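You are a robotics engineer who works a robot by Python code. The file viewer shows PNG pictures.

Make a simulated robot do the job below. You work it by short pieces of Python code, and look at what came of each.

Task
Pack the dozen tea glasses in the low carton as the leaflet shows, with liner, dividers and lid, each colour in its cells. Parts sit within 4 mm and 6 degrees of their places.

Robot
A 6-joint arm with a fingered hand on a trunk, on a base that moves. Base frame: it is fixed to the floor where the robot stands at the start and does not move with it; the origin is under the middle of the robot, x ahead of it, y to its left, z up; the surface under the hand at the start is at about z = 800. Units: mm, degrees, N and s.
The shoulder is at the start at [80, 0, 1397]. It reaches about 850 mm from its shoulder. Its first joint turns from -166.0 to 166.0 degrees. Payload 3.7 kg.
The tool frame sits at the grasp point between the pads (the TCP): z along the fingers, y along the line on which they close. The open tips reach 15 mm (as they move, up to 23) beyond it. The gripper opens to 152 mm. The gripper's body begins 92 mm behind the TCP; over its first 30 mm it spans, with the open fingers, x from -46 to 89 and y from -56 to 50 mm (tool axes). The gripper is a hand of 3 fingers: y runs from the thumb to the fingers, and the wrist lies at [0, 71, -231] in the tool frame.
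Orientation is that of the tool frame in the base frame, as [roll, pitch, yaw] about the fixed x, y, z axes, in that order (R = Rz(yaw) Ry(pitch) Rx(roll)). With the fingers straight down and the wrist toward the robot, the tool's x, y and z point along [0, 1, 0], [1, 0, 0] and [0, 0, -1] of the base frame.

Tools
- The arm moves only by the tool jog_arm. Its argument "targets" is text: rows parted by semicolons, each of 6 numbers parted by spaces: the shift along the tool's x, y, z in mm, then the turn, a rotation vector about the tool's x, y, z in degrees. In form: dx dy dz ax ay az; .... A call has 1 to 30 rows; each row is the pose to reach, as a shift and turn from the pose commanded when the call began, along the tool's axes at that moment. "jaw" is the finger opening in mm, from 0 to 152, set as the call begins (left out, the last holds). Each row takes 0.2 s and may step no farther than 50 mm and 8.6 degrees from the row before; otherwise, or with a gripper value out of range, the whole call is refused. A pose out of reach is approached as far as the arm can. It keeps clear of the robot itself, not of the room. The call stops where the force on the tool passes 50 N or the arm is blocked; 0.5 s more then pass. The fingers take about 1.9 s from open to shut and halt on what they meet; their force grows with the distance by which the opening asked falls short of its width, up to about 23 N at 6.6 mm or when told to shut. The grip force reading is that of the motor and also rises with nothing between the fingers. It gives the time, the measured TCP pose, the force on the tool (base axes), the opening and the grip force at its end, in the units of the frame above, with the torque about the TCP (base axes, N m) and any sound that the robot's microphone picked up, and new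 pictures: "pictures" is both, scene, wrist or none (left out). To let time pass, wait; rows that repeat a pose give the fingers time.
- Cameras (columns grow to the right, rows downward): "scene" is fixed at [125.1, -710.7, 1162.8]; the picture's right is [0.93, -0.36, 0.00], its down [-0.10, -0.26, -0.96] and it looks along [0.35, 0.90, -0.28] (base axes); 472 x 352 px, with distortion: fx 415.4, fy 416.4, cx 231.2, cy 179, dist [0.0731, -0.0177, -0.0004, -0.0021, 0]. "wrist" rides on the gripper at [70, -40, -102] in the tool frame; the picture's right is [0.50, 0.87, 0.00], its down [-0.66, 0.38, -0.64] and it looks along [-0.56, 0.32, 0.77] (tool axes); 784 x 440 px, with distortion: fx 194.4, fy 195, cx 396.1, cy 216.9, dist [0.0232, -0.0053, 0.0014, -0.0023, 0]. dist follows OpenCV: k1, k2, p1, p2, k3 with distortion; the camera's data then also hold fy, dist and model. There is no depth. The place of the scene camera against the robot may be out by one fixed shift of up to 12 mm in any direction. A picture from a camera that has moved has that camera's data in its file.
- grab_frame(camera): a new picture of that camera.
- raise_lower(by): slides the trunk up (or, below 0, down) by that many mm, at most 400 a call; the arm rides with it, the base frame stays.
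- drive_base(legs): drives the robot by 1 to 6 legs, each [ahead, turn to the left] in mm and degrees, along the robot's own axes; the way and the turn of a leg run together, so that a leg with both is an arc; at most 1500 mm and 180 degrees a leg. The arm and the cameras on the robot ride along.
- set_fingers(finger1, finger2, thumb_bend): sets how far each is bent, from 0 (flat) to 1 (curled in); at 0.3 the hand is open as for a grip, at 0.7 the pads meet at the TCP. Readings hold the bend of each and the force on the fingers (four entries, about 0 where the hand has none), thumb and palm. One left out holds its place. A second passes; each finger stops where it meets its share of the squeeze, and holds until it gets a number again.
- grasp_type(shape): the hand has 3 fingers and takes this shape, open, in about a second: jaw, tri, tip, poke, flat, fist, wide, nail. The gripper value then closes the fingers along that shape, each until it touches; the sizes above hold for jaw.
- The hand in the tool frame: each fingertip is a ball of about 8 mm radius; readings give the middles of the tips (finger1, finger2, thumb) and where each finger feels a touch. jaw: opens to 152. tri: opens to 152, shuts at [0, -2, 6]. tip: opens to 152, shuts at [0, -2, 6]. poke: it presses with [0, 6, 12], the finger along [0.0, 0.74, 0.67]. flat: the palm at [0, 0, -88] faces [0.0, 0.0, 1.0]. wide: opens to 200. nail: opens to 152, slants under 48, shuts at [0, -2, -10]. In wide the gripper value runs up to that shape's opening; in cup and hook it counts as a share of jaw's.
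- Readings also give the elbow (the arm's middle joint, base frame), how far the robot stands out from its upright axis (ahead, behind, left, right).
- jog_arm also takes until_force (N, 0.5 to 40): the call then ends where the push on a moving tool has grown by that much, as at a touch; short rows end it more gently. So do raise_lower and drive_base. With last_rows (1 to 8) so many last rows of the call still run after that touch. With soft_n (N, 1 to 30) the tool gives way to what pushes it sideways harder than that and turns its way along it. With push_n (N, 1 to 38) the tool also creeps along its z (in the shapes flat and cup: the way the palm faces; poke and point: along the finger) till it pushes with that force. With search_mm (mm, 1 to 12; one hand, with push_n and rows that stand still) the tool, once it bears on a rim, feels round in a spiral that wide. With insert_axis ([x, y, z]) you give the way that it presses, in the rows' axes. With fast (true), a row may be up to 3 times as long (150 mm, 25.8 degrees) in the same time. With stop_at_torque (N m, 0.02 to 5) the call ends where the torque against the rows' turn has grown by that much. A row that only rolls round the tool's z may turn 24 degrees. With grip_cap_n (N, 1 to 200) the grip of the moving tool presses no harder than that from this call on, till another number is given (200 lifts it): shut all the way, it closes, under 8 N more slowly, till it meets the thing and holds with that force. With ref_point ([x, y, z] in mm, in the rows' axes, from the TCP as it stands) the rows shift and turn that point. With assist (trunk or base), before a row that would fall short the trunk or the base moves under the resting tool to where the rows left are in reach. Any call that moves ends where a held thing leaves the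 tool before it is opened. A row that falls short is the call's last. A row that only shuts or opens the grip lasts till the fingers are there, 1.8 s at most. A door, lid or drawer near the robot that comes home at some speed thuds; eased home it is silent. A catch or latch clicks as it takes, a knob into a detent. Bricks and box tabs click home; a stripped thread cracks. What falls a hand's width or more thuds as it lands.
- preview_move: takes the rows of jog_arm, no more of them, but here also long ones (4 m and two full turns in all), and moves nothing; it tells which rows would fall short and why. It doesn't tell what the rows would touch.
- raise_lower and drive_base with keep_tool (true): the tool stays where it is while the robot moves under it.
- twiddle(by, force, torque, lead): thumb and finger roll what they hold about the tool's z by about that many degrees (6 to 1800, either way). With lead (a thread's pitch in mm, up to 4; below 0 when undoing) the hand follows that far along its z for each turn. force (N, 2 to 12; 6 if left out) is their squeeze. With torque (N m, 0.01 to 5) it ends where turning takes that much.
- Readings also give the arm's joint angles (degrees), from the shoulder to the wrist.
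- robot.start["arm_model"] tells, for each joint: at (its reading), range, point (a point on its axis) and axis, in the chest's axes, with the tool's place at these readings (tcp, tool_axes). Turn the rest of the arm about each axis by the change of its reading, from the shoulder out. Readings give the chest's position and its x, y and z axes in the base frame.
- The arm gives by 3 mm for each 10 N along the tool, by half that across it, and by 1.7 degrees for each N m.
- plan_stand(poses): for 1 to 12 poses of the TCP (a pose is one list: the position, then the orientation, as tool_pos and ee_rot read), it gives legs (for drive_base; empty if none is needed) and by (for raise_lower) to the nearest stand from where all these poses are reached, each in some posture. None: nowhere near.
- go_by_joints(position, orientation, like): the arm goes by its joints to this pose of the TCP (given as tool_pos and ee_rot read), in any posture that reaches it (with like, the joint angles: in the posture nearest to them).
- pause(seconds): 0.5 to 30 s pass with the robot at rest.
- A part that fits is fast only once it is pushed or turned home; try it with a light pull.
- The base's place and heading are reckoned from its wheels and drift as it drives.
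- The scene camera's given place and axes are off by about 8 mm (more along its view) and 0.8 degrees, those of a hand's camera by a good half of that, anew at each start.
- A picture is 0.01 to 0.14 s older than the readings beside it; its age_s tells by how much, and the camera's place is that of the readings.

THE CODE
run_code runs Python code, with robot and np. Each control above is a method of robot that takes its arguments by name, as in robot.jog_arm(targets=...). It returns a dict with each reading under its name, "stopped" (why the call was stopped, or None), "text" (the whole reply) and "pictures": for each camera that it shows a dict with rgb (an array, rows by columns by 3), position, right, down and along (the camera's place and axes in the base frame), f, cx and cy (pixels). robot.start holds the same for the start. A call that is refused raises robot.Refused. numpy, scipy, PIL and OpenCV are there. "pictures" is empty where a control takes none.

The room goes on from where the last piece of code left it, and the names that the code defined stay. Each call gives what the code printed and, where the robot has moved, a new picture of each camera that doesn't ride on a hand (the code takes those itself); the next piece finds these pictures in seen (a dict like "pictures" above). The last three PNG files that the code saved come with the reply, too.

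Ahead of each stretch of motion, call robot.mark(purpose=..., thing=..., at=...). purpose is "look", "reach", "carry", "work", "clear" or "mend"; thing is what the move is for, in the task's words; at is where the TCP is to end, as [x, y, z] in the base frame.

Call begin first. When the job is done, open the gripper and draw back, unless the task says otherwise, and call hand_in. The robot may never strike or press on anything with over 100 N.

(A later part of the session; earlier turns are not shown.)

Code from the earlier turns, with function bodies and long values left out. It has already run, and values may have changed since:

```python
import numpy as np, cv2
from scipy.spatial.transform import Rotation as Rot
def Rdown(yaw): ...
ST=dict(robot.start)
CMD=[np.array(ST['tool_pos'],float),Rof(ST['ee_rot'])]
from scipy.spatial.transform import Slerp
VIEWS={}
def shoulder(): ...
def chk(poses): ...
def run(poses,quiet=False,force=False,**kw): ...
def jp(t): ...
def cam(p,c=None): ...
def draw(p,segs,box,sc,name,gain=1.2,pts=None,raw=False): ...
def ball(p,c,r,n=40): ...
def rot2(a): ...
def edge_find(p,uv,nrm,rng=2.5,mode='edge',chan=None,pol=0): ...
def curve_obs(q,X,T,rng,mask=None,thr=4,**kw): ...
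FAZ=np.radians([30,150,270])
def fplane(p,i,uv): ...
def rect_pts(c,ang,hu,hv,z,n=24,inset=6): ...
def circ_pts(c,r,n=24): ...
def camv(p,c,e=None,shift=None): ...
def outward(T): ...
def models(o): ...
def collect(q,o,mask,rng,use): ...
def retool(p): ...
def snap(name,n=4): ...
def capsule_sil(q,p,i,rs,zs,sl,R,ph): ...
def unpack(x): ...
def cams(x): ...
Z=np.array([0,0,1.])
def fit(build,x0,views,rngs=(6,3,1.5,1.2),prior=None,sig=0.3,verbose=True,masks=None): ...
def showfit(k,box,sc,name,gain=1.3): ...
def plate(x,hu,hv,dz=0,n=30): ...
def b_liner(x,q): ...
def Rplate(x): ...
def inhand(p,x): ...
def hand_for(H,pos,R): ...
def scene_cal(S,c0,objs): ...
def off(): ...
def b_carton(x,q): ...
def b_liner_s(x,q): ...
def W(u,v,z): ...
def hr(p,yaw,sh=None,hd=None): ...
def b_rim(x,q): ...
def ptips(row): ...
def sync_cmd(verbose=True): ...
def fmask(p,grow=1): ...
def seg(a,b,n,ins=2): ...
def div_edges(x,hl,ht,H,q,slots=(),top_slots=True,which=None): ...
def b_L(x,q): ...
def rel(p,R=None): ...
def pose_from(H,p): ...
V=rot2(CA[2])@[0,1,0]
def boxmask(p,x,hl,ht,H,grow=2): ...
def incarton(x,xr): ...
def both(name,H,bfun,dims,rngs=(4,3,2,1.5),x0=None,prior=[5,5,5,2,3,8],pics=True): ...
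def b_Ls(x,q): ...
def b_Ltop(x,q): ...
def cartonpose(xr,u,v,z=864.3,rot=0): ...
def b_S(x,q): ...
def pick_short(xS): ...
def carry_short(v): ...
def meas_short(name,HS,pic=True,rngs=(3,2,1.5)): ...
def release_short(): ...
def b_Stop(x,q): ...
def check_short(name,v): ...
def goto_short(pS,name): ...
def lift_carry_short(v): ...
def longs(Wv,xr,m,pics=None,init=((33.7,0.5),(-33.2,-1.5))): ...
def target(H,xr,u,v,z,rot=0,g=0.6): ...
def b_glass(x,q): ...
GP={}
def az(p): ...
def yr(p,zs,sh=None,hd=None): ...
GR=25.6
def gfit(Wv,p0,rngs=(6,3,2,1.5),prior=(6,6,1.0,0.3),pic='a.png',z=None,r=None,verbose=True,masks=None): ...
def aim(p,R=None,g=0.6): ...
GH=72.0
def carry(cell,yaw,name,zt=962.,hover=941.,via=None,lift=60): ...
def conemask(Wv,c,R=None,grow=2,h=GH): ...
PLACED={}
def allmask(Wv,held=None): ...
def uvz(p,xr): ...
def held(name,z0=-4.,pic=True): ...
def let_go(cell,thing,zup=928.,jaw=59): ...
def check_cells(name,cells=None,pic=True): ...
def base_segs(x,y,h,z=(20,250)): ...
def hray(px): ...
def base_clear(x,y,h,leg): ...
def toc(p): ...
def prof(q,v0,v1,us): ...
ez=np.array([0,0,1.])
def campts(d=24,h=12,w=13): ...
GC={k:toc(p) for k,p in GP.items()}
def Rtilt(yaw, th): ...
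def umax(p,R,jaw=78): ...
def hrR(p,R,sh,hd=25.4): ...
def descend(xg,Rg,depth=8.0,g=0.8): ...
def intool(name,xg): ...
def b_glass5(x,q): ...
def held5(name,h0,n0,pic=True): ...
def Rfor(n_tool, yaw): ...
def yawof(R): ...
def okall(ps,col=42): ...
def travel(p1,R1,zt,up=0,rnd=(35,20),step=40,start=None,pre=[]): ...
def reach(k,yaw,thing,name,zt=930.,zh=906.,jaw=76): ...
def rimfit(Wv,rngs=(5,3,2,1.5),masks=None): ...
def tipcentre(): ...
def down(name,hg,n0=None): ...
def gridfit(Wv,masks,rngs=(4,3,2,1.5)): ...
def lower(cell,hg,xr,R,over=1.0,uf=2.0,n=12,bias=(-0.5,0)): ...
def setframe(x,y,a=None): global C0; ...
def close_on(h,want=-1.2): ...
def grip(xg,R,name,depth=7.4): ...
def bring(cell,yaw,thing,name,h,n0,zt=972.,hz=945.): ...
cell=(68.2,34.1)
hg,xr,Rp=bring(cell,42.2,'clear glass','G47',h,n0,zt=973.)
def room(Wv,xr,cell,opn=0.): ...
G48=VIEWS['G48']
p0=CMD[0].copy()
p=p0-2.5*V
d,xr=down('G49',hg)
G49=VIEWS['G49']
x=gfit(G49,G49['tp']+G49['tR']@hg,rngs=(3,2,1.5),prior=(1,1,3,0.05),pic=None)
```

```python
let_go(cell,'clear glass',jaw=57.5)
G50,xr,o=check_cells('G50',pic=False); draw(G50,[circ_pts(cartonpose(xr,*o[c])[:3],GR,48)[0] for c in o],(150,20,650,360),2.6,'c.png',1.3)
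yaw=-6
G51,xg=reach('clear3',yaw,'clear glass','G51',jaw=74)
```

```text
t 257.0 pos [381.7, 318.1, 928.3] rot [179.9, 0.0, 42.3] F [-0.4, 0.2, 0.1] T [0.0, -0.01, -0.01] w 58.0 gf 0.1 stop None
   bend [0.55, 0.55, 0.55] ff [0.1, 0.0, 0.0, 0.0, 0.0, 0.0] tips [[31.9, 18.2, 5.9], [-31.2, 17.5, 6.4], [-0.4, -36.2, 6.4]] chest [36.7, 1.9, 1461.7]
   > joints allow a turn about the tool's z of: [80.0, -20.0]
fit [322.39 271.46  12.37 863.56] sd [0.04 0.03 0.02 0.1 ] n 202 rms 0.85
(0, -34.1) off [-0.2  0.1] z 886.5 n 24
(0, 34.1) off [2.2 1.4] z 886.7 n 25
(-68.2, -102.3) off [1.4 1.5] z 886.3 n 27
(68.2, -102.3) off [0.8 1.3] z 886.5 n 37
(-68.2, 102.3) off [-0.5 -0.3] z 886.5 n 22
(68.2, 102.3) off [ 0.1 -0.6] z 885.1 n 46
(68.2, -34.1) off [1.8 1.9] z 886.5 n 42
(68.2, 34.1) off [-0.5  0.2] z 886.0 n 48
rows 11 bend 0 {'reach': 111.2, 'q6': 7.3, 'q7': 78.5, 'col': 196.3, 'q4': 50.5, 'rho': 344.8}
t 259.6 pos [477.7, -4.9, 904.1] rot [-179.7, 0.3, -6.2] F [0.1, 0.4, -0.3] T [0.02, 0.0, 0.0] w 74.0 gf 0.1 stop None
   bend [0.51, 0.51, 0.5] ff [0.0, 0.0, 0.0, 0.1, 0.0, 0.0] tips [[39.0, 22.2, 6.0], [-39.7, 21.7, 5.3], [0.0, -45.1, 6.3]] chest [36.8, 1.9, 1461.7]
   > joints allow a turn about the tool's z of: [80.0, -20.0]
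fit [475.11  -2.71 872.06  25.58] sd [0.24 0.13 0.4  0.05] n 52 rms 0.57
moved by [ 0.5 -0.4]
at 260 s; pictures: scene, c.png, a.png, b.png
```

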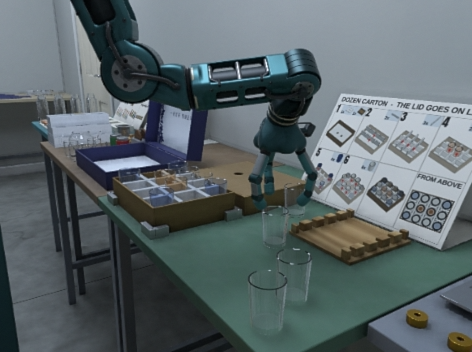

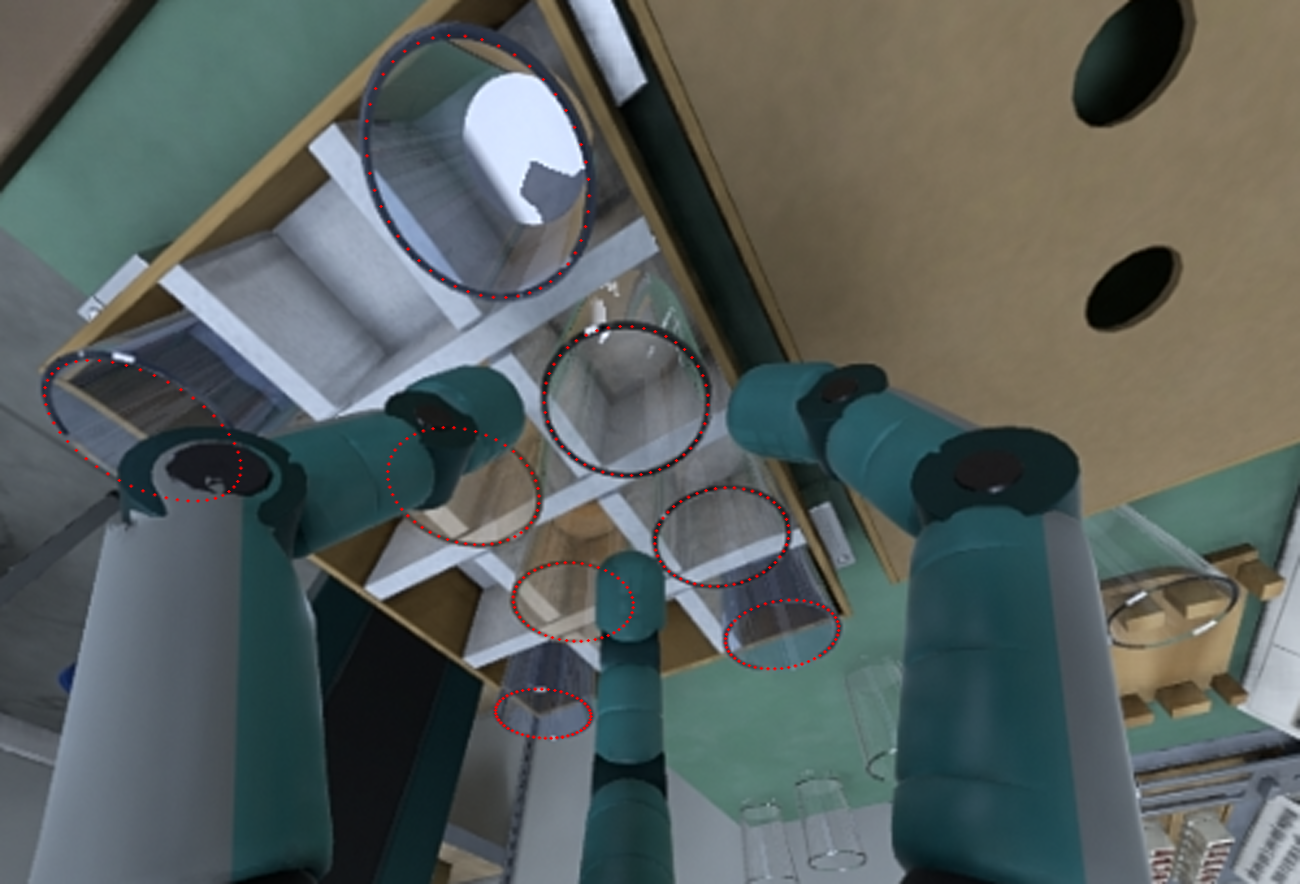

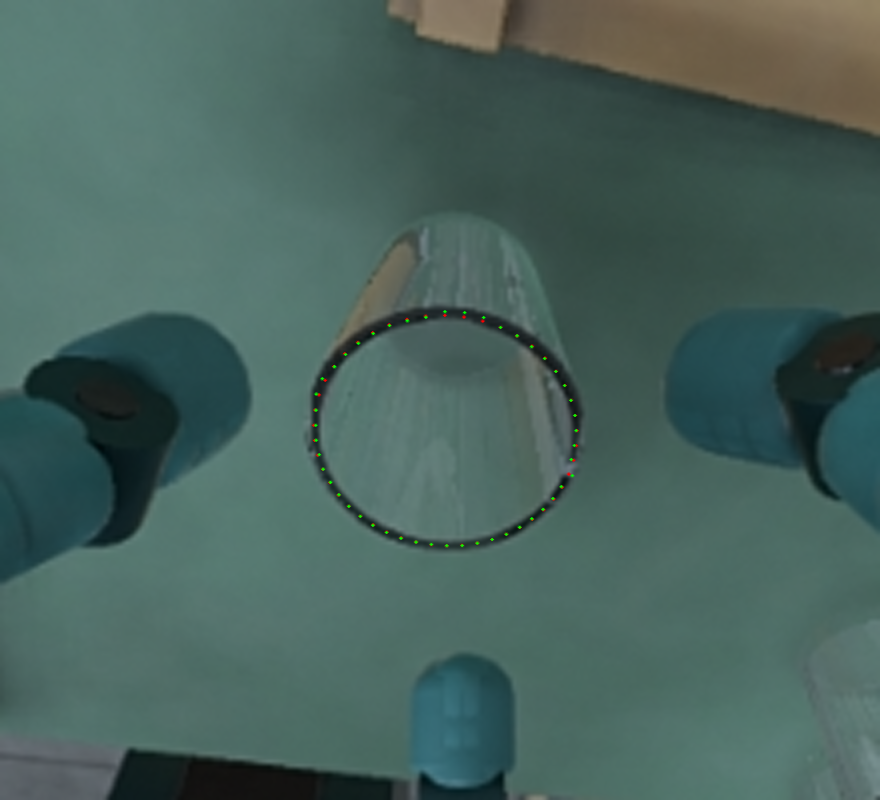

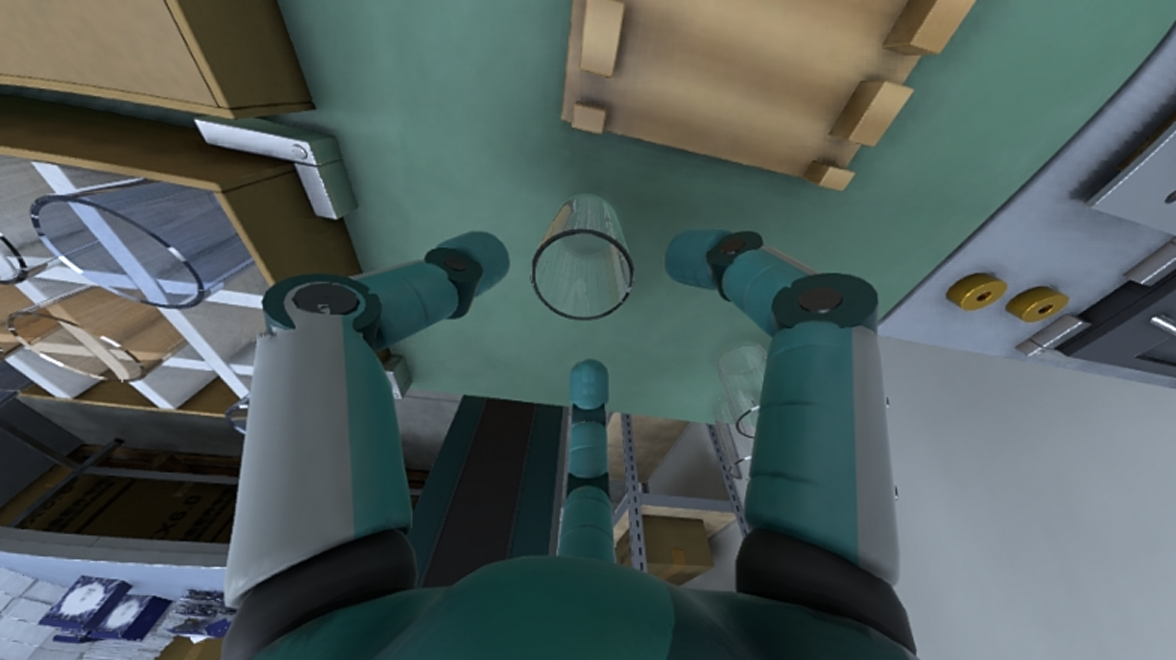

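```python
def bring(cell,yaw,thing,name,h,n0,zt=973.,hz=912.):
    R=Rfor(n0,yaw); c=W(cell[0],cell[1],hz)-R@h; z1=zt+h[2]+2
    p8=(CMD[0]+8*Z,CMD[1]); ps=travel(np.r_[c[:2],z1-9],R,z1,start=p8,pre=[p8],rnd=(30,9))
    # ease the end of the sideways run, then sink straight
    while np.linalg.norm(ps[-1][0][:2]-c[:2])<12: ps.pop()
    d=ps[-1][0]-np.r_[c[:2],z1]; d[2]=0; L=np.linalg.norm(d); sl=Slerp([0,1],Rot.from_matrix(np.array([R,ps[-1][1]])))
    if L>26: ps.append((np.r_[c[:2],z1]+d*13/L,sl(13/L).as_matrix()))
    ps.append((np.r_[c[:2],z1-3]+d*3/L,sl(3/L).as_matrix()))
    for f in (0.2,0.45,0.72,0.92,1.0): ps.append((np.r_[c[:2],z1+(c[2]-z1)*f],R))
    g,w=okall(ps); assert g,w
    robot.mark(purpose='carry',thing=thing,at=list(map(float,c-(hz-886)*Z)))
    run(ps)
    d,xr=down(name,h); Wv=VIEWS[name]
    x=gfit(Wv,Wv['tp']+Wv['tR']@h,rngs=(3,2,1.5),prior=(1,1,0.3,0.05),pic=None,verbose=False); hv=Wv['tR'].T@(x[:3]-Wv['tp'])
    h=np.r_[(hv[:2]+h[:2])/2,h[2]]; print('in tool',h,hv,'off',uvz(Wv['tp']+Wv['tR']@h,xr)[:2]-cell,'cmd-read',CMD[0]-ST['tool_pos']); return h,xr,R
def lower(cell,hg,xr,R,over=0.8,uf=2.2,bias=(-0.3,0),g=0.9):
    top=cartonpose(xr,cell[0]+bias[0],cell[1]+bias[1],814.2+GH)[:3]
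    p,Rc_=aim(top-R@hg,R,g=g); z0=CMD[0][2]; n=int(np.ceil((z0-p[2]+over)/4.8)); zs=list(np.linspace(z0,p[2]-over,n+1)[1:])
    ps=[(np.r_[CMD[0][:2]+(p[:2]-CMD[0][:2])*min(1,(i+1)/2),z],Rc_) for i,z in enumerate(zs)]
    return run(ps,until_force=uf)
h,n0=grip(xg,Rdown(yaw),'G52')
cell=(0,102.3)
hg,xr,Rp=bring(cell,12.2,'clear glass','G53',h,n0)
```

```text
t 260.8 pos [474.0, -2.0, 870.6] rot [-179.8, 0.3, -6.2] F [0.4, 0.4, 0.8] T [0.01, -0.01, 0.0] w 74.0 gf 0.0 stop None
   bend [0.51, 0.51, 0.5] ff [0.1, 0.1, 0.1, 0.0, 0.0, 0.0] tips [[39.0, 22.2, 6.0], [-39.7, 21.7, 5.3], [0.0, -45.1, 6.3]] chest [36.6, 1.8, 1461.7]
   > joints allow a turn about the tool's z of: [80.0, -40.0]
rim [474.   -2.  870.9] in tool [ 0.02 -0.04 -0.28]
t 262.0 pos [474.2, -2.0, 870.6] rot [-179.9, 0.3, -6.2] F [-0.1, -0.2, -0.2] T [0.0, 0.01, -0.03] w 48.5 gf 7.5 stop None
   bend [0.57, 0.58, 0.57] ff [6.0, 5.9, 0.0, 0.0, 6.1, 0.0] tips [[28.6, 16.4, 6.2], [-27.4, 15.6, 5.3], [-0.3, -31.0, 6.4]] chest [36.9, 1.8, 1461.6]
   > mean force: [-0.12, -0.11, 0.03]
   > touch: [[24.5, 13.2, 5.8], [-22.0, 14.7, 6.1], [0.4, -24.9, 5.0]]
   > joints allow a turn about the tool's z of: [80.0, -40.0]
held [ 1.18  0.69 -0.92] [0.82 0.83] -1.4615589236576763
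rows 16 bend 0 {'reach': 97.0, 'q6': 2.5, 'q7': 36.7, 'col': 160.3, 'q4': 31.9, 'rho': 291.2}
t 266.7 pos [302.8, 370.6, 911.0] rot [-179.7, 0.3, 11.8] F [-0.4, -0.5, -1.7] T [-0.01, 0.02, -0.01] w 49.0 gf 8.5 stop None
   bend [0.57, 0.58, 0.57] ff [7.2, 6.5, 0.0, 0.0, 6.2, 0.0] tips [[28.2, 16.1, 7.1], [-27.4, 15.6, 5.3], [-0.3, -31.0, 6.4]] chest [36.7, 1.9, 1461.7]
   > touch: [[24.0, 14.4, 4.9], [-22.1, 13.1, 4.7], [0.8, -25.6, 4.6]]
   > joints allow a turn about the tool's z of: [30.0, -70.0]
fit [323.26 270.79  12.36 864.15] sd [0.02 0.03 0.02 0.08] n 196 rms 0.91
rim in carton [  2.37 101.1  912.3 ]
in tool [ 1.25  0.51 -1.46] [ 1.5   0.26 -1.42] off [ 2.62 -0.95] cmd-read [-2.05  1.1  -0.45]
at 267 s; pictures: scene, a.png
```

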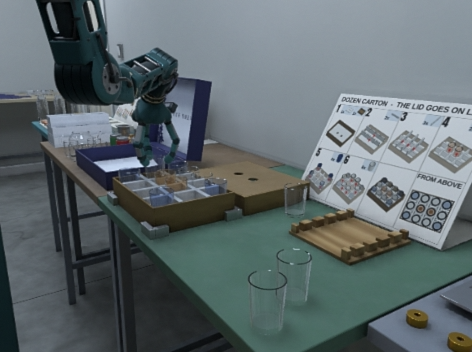

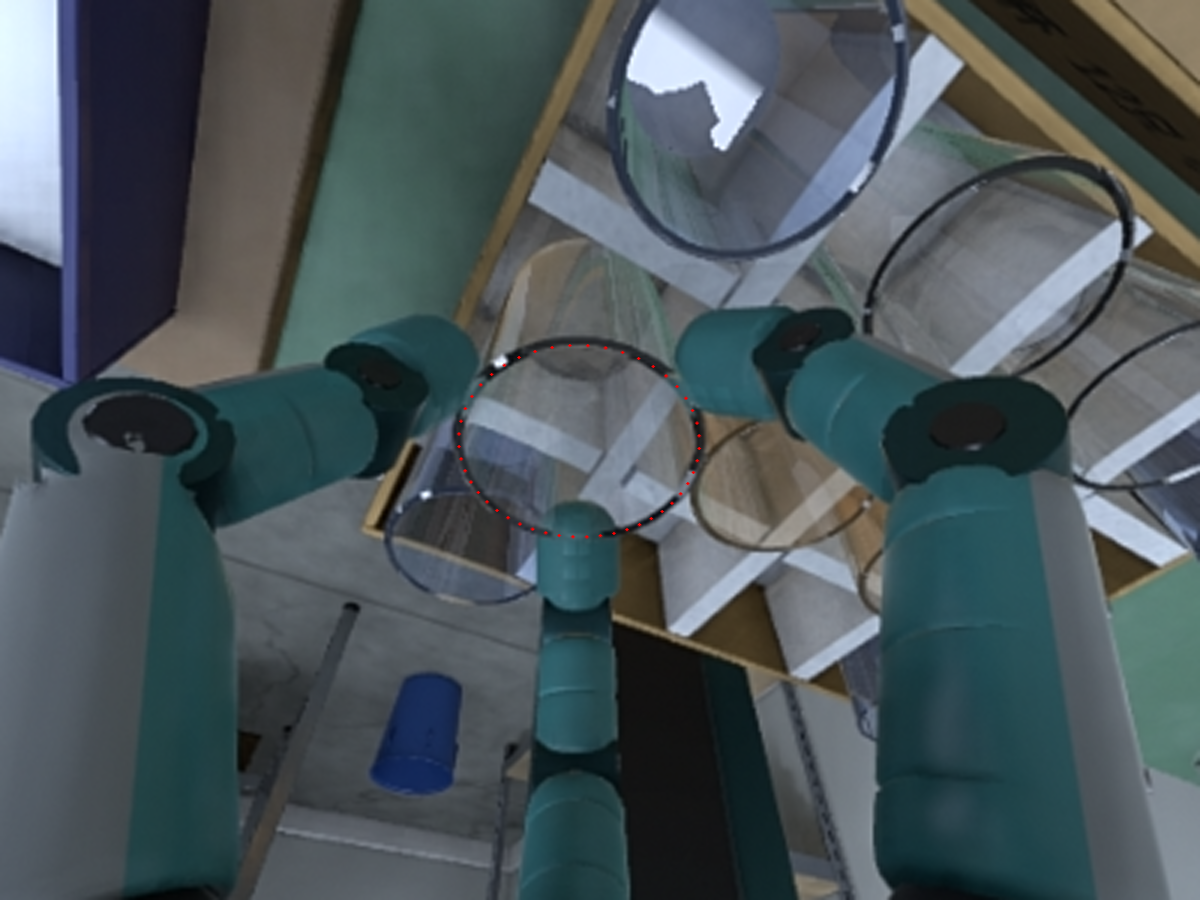

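```python
lower(cell,hg,xr,Rp,bias=(0.3,-0.2))
d,xr=down('G54',hg); print('off',d[:2]-cell); room(VIEWS['G54'],xr,cell,3.5)
```

```text
t 268.7 pos [300.7, 372.4, 885.1] rot [-179.6, 0.2, 12.3] F [0.0, 0.0, 0.7] T [0.02, 0.0, 0.0] w 49.0 gf 8.0 stop stopped in row 6: the force on the tool changed by as much as was asked; the commanded pose now lies on the row's line, as far along as the tool got
   bend [0.57, 0.58, 0.57] ff [7.5, 6.2, 0.1, 0.0, 6.3, 0.0] tips [[28.2, 16.1, 7.1], [-27.4, 15.6, 5.3], [-0.3, -31.0, 6.4]] chest [36.6, 1.8, 1461.7]
   > touch: [[23.6, 13.1, 4.7], [-21.8, 14.1, 4.7], [1.2, -24.9, 5.0]]
   > joints allow a turn about the tool's z of: [30.0, -80.0]
   > stopped in row 6: the force on the tool changed by as much as was asked; the commanded pose now lies on the row's line, as far along as the tool got
fit [322.93 271.51  12.29 864.36] sd [0.02 0.03 0.01 0.06] n 169 rms 0.81
rim in carton [  1.02 102.79 886.19]
off [1.02 0.49]
(0, 34.1) off [1.6 1. ] z 886.3 n 26 axis-to-rim [31.9 33.9 76.5]
(-68.2, 102.3) off [1.9 0.3] z 886.5 n 26 axis-to-rim [72.4  8.1 48.7]
(68.2, 102.3) off [ 0.5 -1.5] z 884.8 n 40 axis-to-rim [ 9.5 73.9 51.9]
at 269 s; pictures: scene, a.png
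```

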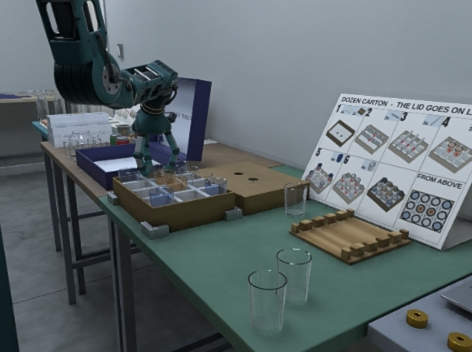

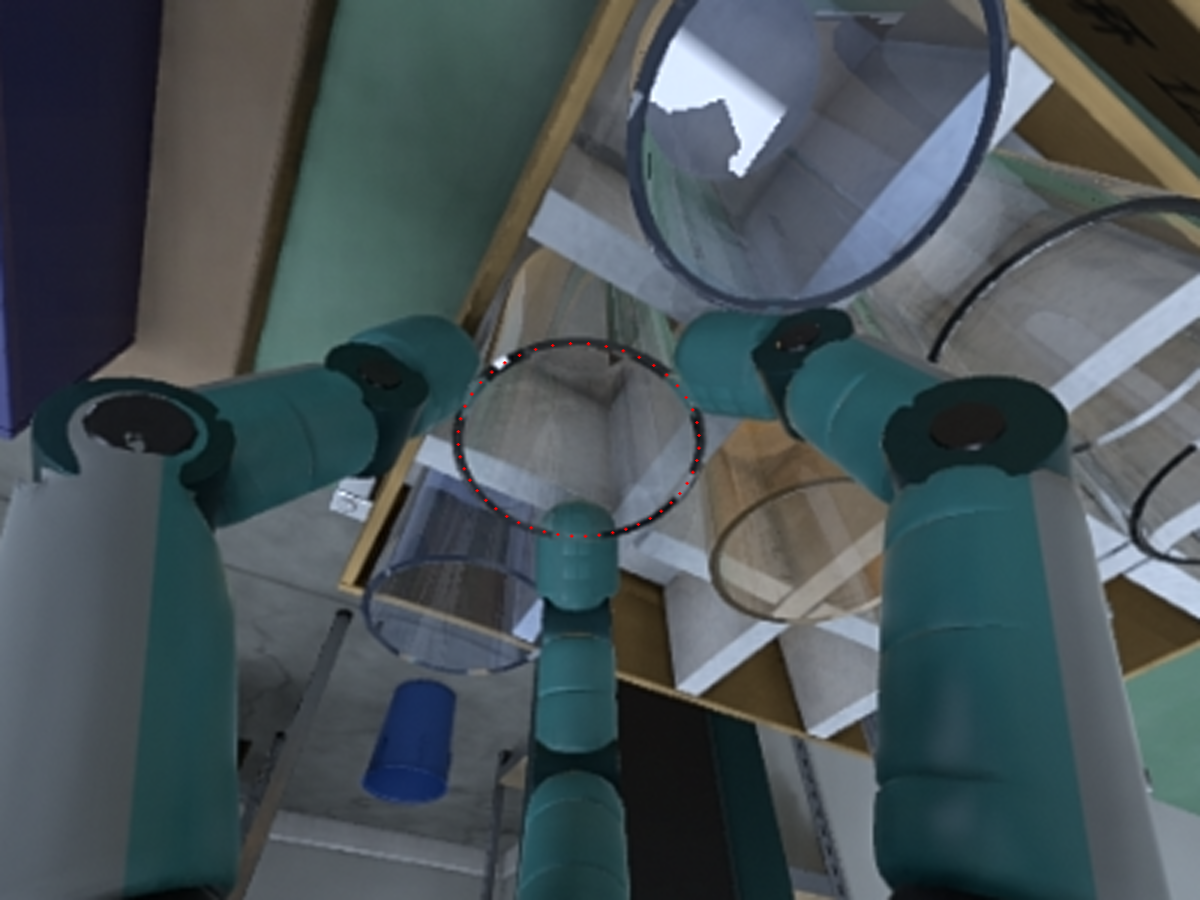

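```python
let_go(cell,'clear glass',jaw=56.5)
G55,xr,o=check_cells('G55',pic=False); draw(G55,[circ_pts(cartonpose(xr,*o[c])[:3],GR,48)[0] for c in o],(250,20,750,360),2.6,'c.png',1.3)
GC['clear2']=np.array([230.8,-197.]); GP['clear2']=W(230.8,-197,873.)
print(yr(GP['clear2'],(870,975)))
yaw=-22
G56,xg=reach('clear2',yaw,'clear glass','G56',jaw=74)
```

```text
t 271.0 pos [299.4, 371.4, 927.5] rot [-179.7, 0.2, 12.4] F [0.2, -1.0, -0.5] T [0.01, 0.0, 0.0] w 57.4 gf 0.0 stop None
   bend [0.55, 0.55, 0.55] ff [0.0, 0.0, 0.0, 0.0, 0.1, 0.0] tips [[31.5, 18.3, 5.9], [-30.3, 17.8, 5.9], [0.5, -37.4, 6.1]] chest [36.5, 1.9, 1461.7]
   > joints allow a turn about the tool's z of: [30.0, -60.0]
fit [323.63 270.09  12.41 864.17] sd [0.03 0.03 0.02 0.09] n 179 rms 0.89
(0, -34.1) off [-0.1 -0.1] z 886.5 n 8
(0, 34.1) off [2.2 1. ] z 886.5 n 24
(-68.2, -102.3) off [2.3 2.1] z 886.3 n 7
(68.2, -102.3) off [1.  1.3] z 886.4 n 39
(-68.2, 102.3) off [ 2.1 -0.1] z 886.5 n 31
(68.2, 102.3) off [ 0.6 -1.3] z 884.9 n 46
(68.2, -34.1) off [2.5 1.5] z 886.2 n 31
(68.2, 34.1) off [-0.3  1. ] z 886.9 n 34
(0, 102.3) off [0.8 0.1] z 885.8 n 43
(-70, -2)
rows 12 bend 0 {'reach': 46.7, 'q6': 31.5, 'q7': 42.7, 'col': 187.4, 'q4': 48.6, 'rho': 334.9}
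t 273.8 pos [591.2, 126.5, 905.7] rot [179.9, 0.1, -22.2] F [1.0, 0.5, 0.3] T [-0.01, 0.01, 0.01] w 74.0 gf 0.1 stop None
   bend [0.51, 0.51, 0.51] ff [0.0, 0.1, 0.0, 0.0, 0.0, 0.0] tips [[38.7, 22.2, 6.0], [-38.7, 23.5, 5.8], [0.8, -44.5, 6.0]] chest [36.4, 1.9, 1461.7]
   > joints allow a turn about the tool's z of: [50.0, -40.0]
fit [590.36 126.62 872.62  25.59] sd [0.25 0.11 0.4  0.05] n 51 rms 0.53
moved by [-0.6 -1. ]
at 274 s; pictures: scene, c.png, a.png, b.png
```

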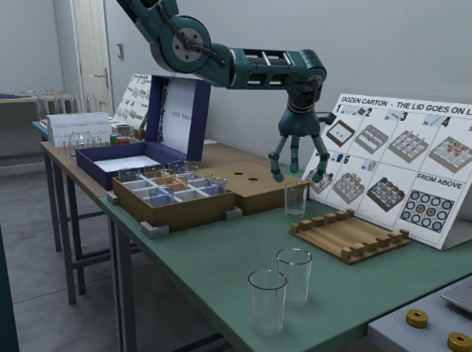

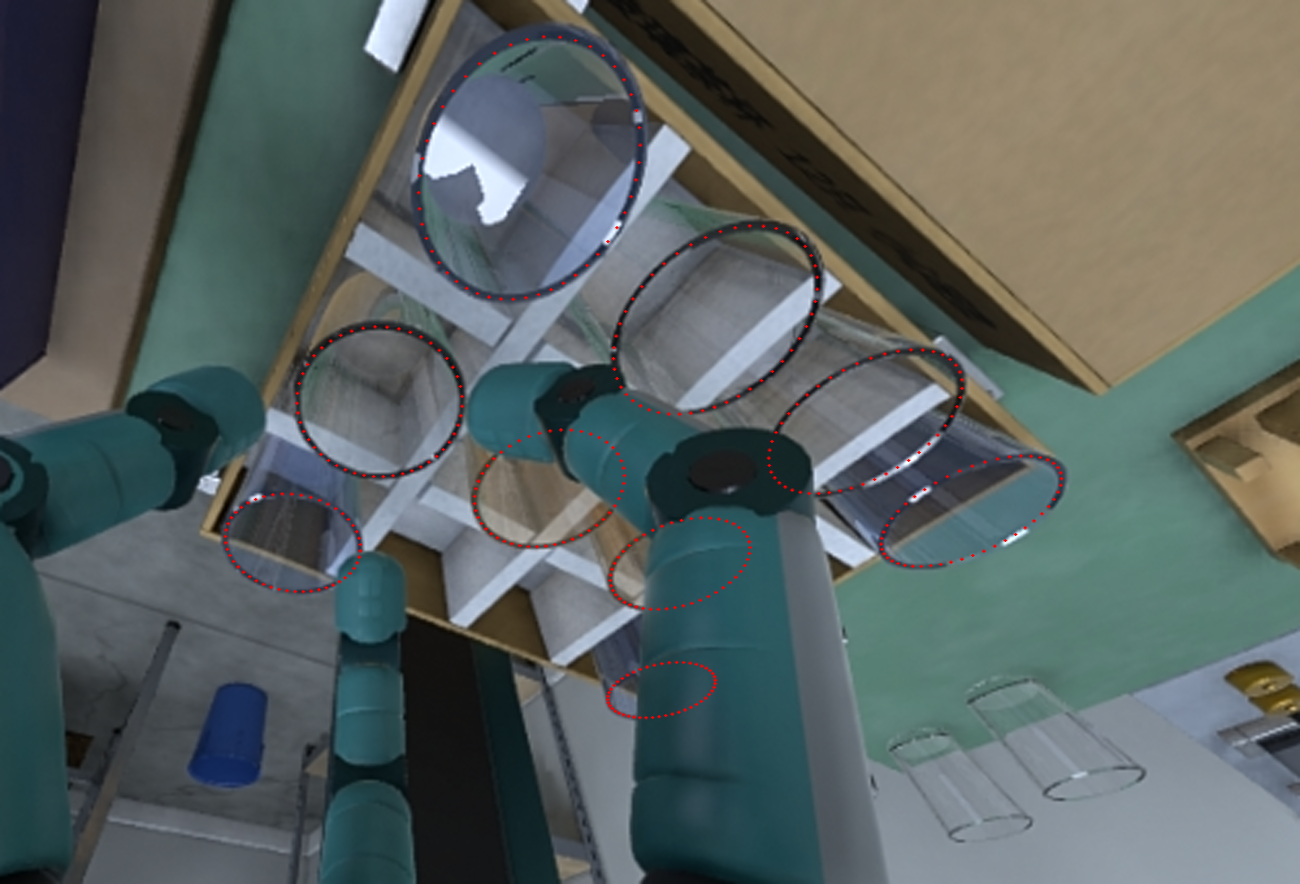

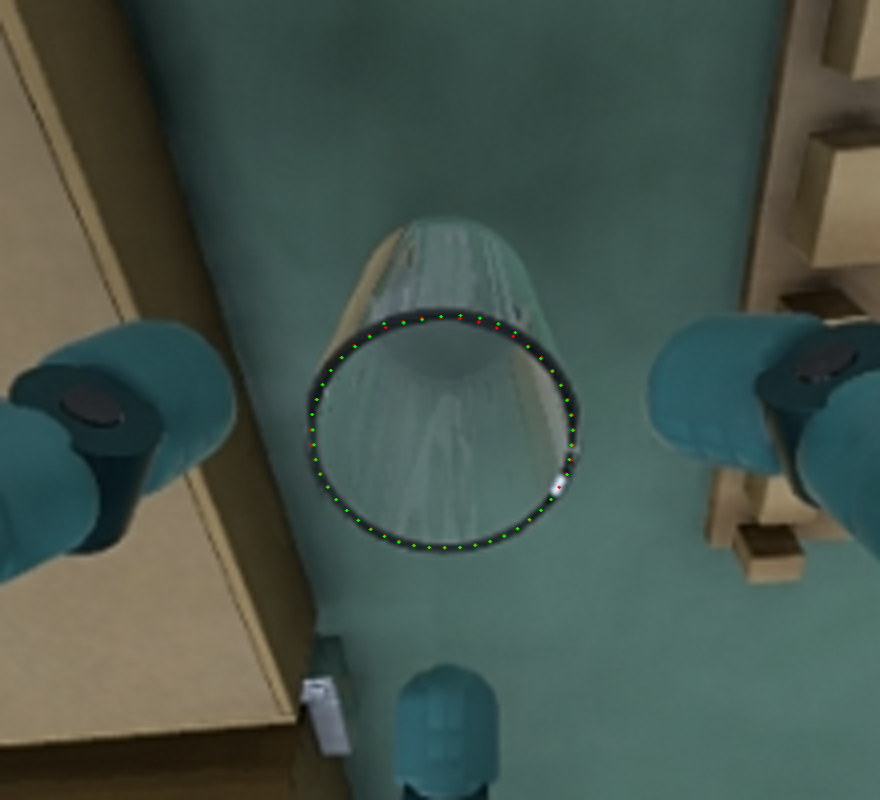

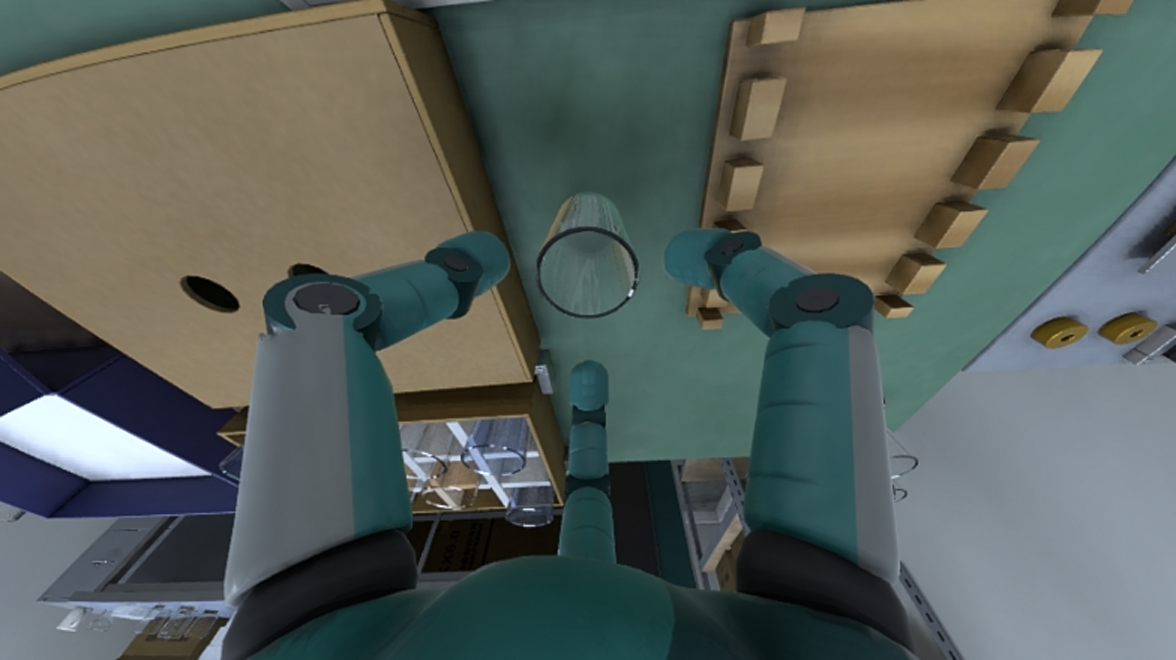

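```python
h,n0=grip(xg,Rdown(yaw),'G57')
cell=(-68.2,-34.1)
hg,xr,Rp=bring(cell,-2.5,'clear glass','G58',h,n0)
```

```text
t 275.1 pos [587.9, 125.6, 870.8] rot [179.9, 0.0, -22.2] F [-0.2, 0.1, 0.4] T [-0.02, -0.01, 0.03] w 74.0 gf 0.0 stop None
   bend [0.51, 0.51, 0.51] ff [0.0, 0.0, 0.1, 0.0, 0.1, 0.1] tips [[38.7, 22.2, 6.0], [-38.7, 23.5, 5.8], [0.8, -44.5, 6.0]] chest [36.5, 1.7, 1461.7]
   > joints allow a turn about the tool's z of: [50.0, -20.0]
rim [589.3 126.5 871.6] in tool [ 0.99 -1.39 -0.79]
t 276.2 pos [587.9, 125.7, 870.3] rot [179.9, 0.0, -22.2] F [0.4, 0.1, 0.1] T [-0.02, 0.0, 0.01] w 50.9 gf 8.1 stop None
   bend [0.57, 0.58, 0.57] ff [5.8, 5.4, 0.1, 0.1, 5.8, 0.1] tips [[27.5, 16.1, 5.7], [-27.9, 15.5, 5.0], [-0.3, -32.5, 4.7]] chest [36.9, 1.9, 1461.6]
   > mean force: [0.03, -0.06, 0.19]
   > touch: [[24.2, 11.3, 5.4], [-23.0, 11.6, 5.7], [0.3, -25.7, 4.9]]
   > joints allow a turn about the tool's z of: [50.0, -20.0]
held [ 1.17 -0.02 -2.28] [-0.02 -0.41] -2.2876198804551446
rows 14 bend 0 {'reach': 32.2, 'q6': 20.4, 'q7': 36.3, 'col': 57.9, 'q4': 16.0, 'rho': 191.2}
t 280.5 pos [262.9, 221.0, 909.4] rot [179.7, 0.3, -2.6] F [0.0, -0.1, -0.7] T [-0.01, 0.02, -0.01] w 50.9 gf 8.3 stop None
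   bend [0.57, 0.58, 0.57] ff [5.7, 5.0, 0.0, 0.0, 6.0, 0.0] tips [[27.5, 16.1, 5.7], [-27.9, 15.5, 5.0], [-0.3, -32.5, 4.7]] chest [36.6, 1.8, 1461.7]
   > touch: [[24.1, 12.4, 5.1], [-22.8, 12.5, 4.6], [0.4, -25.3, 4.9]]
   > joints allow a turn about the tool's z of: [30.0, -60.0]
fit [321.93 270.04  12.36 864.19] sd [0.15 0.06 0.07 0.06] n 87 rms 0.61
rim in carton [-67.54 -35.2  911.5 ]
in tool [ 0.74 -0.48 -2.29] [ 0.9  -0.74 -2.22] off [ 0.88 -0.89] cmd-read [0.7  2.21 0.31]
at 280 s; pictures: scene, a.png
```

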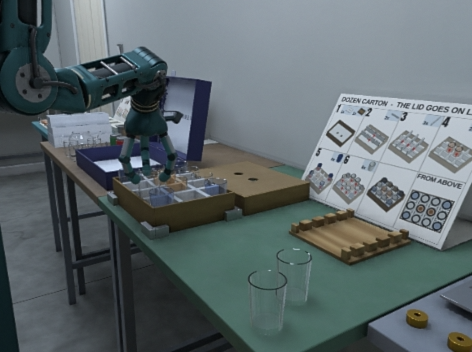

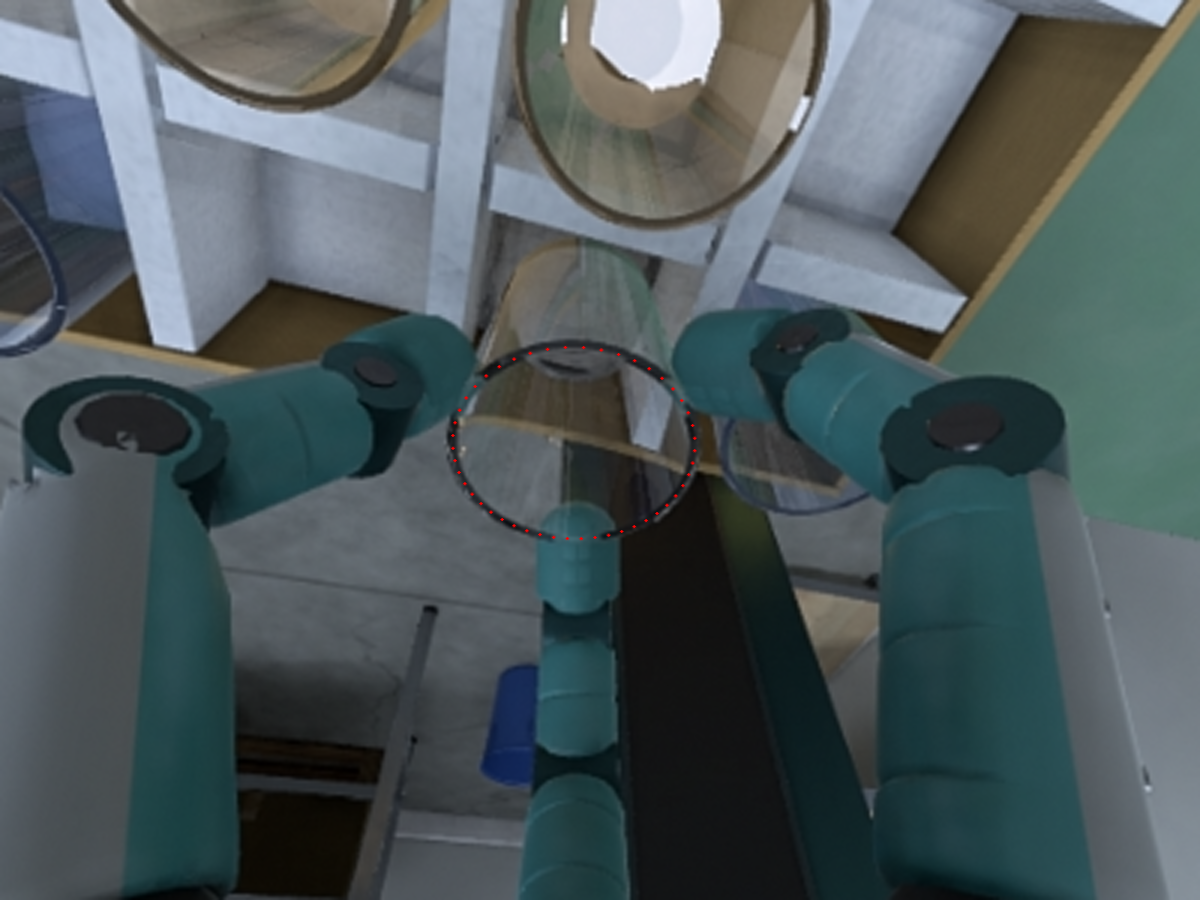

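```python
lower(cell,hg,xr,Rp,bias=(-0.6,-0.6))
d,xr=down('G59',hg); print('off',d[:2]-cell); room(VIEWS['G59'],xr,cell,4.5)
```

```text
t 282.7 pos [261.3, 220.6, 885.2] rot [179.7, 0.3, -2.6] F [0.4, 0.5, 0.5] T [0.0, -0.01, 0.0] w 50.3 gf 8.3 stop stopped in row 6: the force on the tool changed by as much as was asked; the commanded pose now lies on the row's line, as far along as the tool got
   bend [0.57, 0.58, 0.57] ff [6.0, 4.8, 0.0, 0.0, 6.3, 0.0] tips [[27.5, 16.1, 5.7], [-27.9, 15.5, 5.0], [0.0, -31.4, 6.6]] chest [36.6, 1.8, 1461.7]
   > touch: [[24.1, 12.1, 4.0], [-23.2, 12.8, 5.0], [0.3, -25.7, 4.9]]
   > joints allow a turn about the tool's z of: [30.0, -70.0]
   > stopped in row 6: the force on the tool changed by as much as was asked; the commanded pose now lies on the row's line, as far along as the tool got
fit [322.49 269.6   12.4  864.58] sd [0.1  0.06 0.05 0.05] n 85 rms 0.84
rim in carton [-69.44 -34.43 886.9 ]
off [-1.24 -0.33]
(0, -34.1) off [ 0.1 -0.6] z 886.0 n 37 axis-to-rim [23.3 79.7 44.2]
(-68.2, -102.3) off [-0.4  1.3] z 886.3 n 14 axis-to-rim [19.1 41.7 75. ]
at 283 s; pictures: scene, a.png
```

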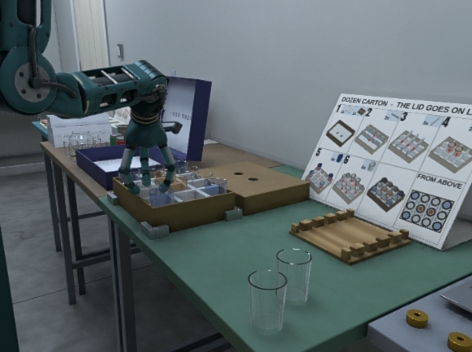

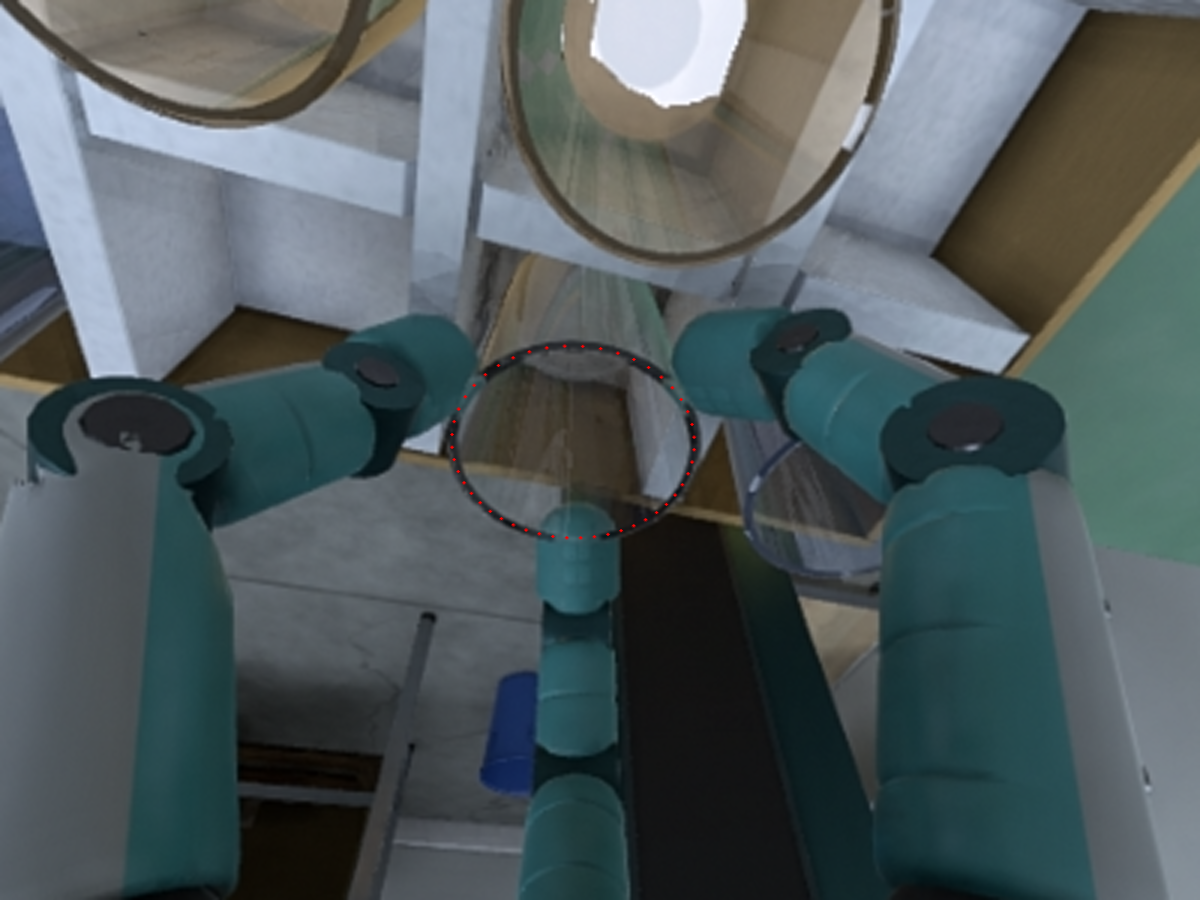

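```python
let_go(cell,'clear glass',jaw=59)
G60,xr,o=check_cells('G60',pic=False); draw(G60,[circ_pts(cartonpose(xr,*o[c])[:3],GR,48)[0] for c in o],(100,0,700,340),2.2,'c.png',1.3)
yaw=-38
G61,xg=reach('clear4',yaw,'clear glass','G61',jaw=74)
```

```text
t 285.2 pos [261.8, 222.8, 926.8] rot [179.7, 0.2, -2.6] F [0.4, -0.7, -0.5] T [0.0, 0.02, 0.0] w 58.4 gf 0.2 stop None
   bend [0.55, 0.55, 0.55] ff [0.0, 0.0, 0.1, 0.1, 0.1, 0.0] tips [[32.4, 19.1, 5.4], [-32.6, 18.9, 6.0], [-0.2, -36.8, 6.2]] chest [36.6, 1.9, 1461.7]
   > joints allow a turn about the tool's z of: [30.0, -50.0]
fit [323.62 270.28  12.37 863.79] sd [0.15 0.06 0.07 0.06] n 90 rms 0.56
(0, -34.1) off [ 0.5 -0.2] z 887.3 n 41
(0, 34.1) off [2.6 1.3] z 887.0 n 28
(-68.2, -102.3) off [0.8 3. ] z 886.5 n 11
(68.2, -102.3) off [0.4 0.8] z 886.5 n 6
(-68.2, 102.3) off [ 1.4 -0.3] z 886.3 n 43
(68.2, 102.3) off [-0.  0.] z 886.5 n 0
(68.2, -34.1) off [0. 0.] z 886.5 n 0
(68.2, 34.1) off [0. 0.] z 886.5 n 0
(0, 102.3) off [ 0.8 -0.2] z 886.2 n 18
(-68.2, -34.1) off [-2.1 -1.3] z 886.2 n 42
rows 14 bend 0.5 {'reach': 103.8, 'q6': 9.6, 'q7': 44.1, 'col': 47.6, 'q4': 24.1, 'rho': 189.2}
t 288.3 pos [415.8, -187.1, 901.4] rot [-179.6, 0.0, -37.8] F [-0.2, 0.3, 1.0] T [-0.01, -0.01, 0.01] w 74.1 gf 0.1 stop None
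   bend [0.51, 0.5, 0.5] ff [0.0, 0.0, 0.0, 0.1, 0.0, 0.0] tips [[39.4, 23.4, 6.3], [-38.9, 23.1, 5.9], [0.3, -45.5, 5.9]] chest [36.6, 2.1, 1461.7]
   > joints allow a turn about the tool's z of: [80.0, -30.0]
fit [ 415.55 -189.76  871.54   25.56] sd [0.24 0.12 0.4  0.05] n 50 rms 0.6
moved by [ 0.7 -1.2]
at 288 s; pictures: scene, c.png, a.png, b.png
```

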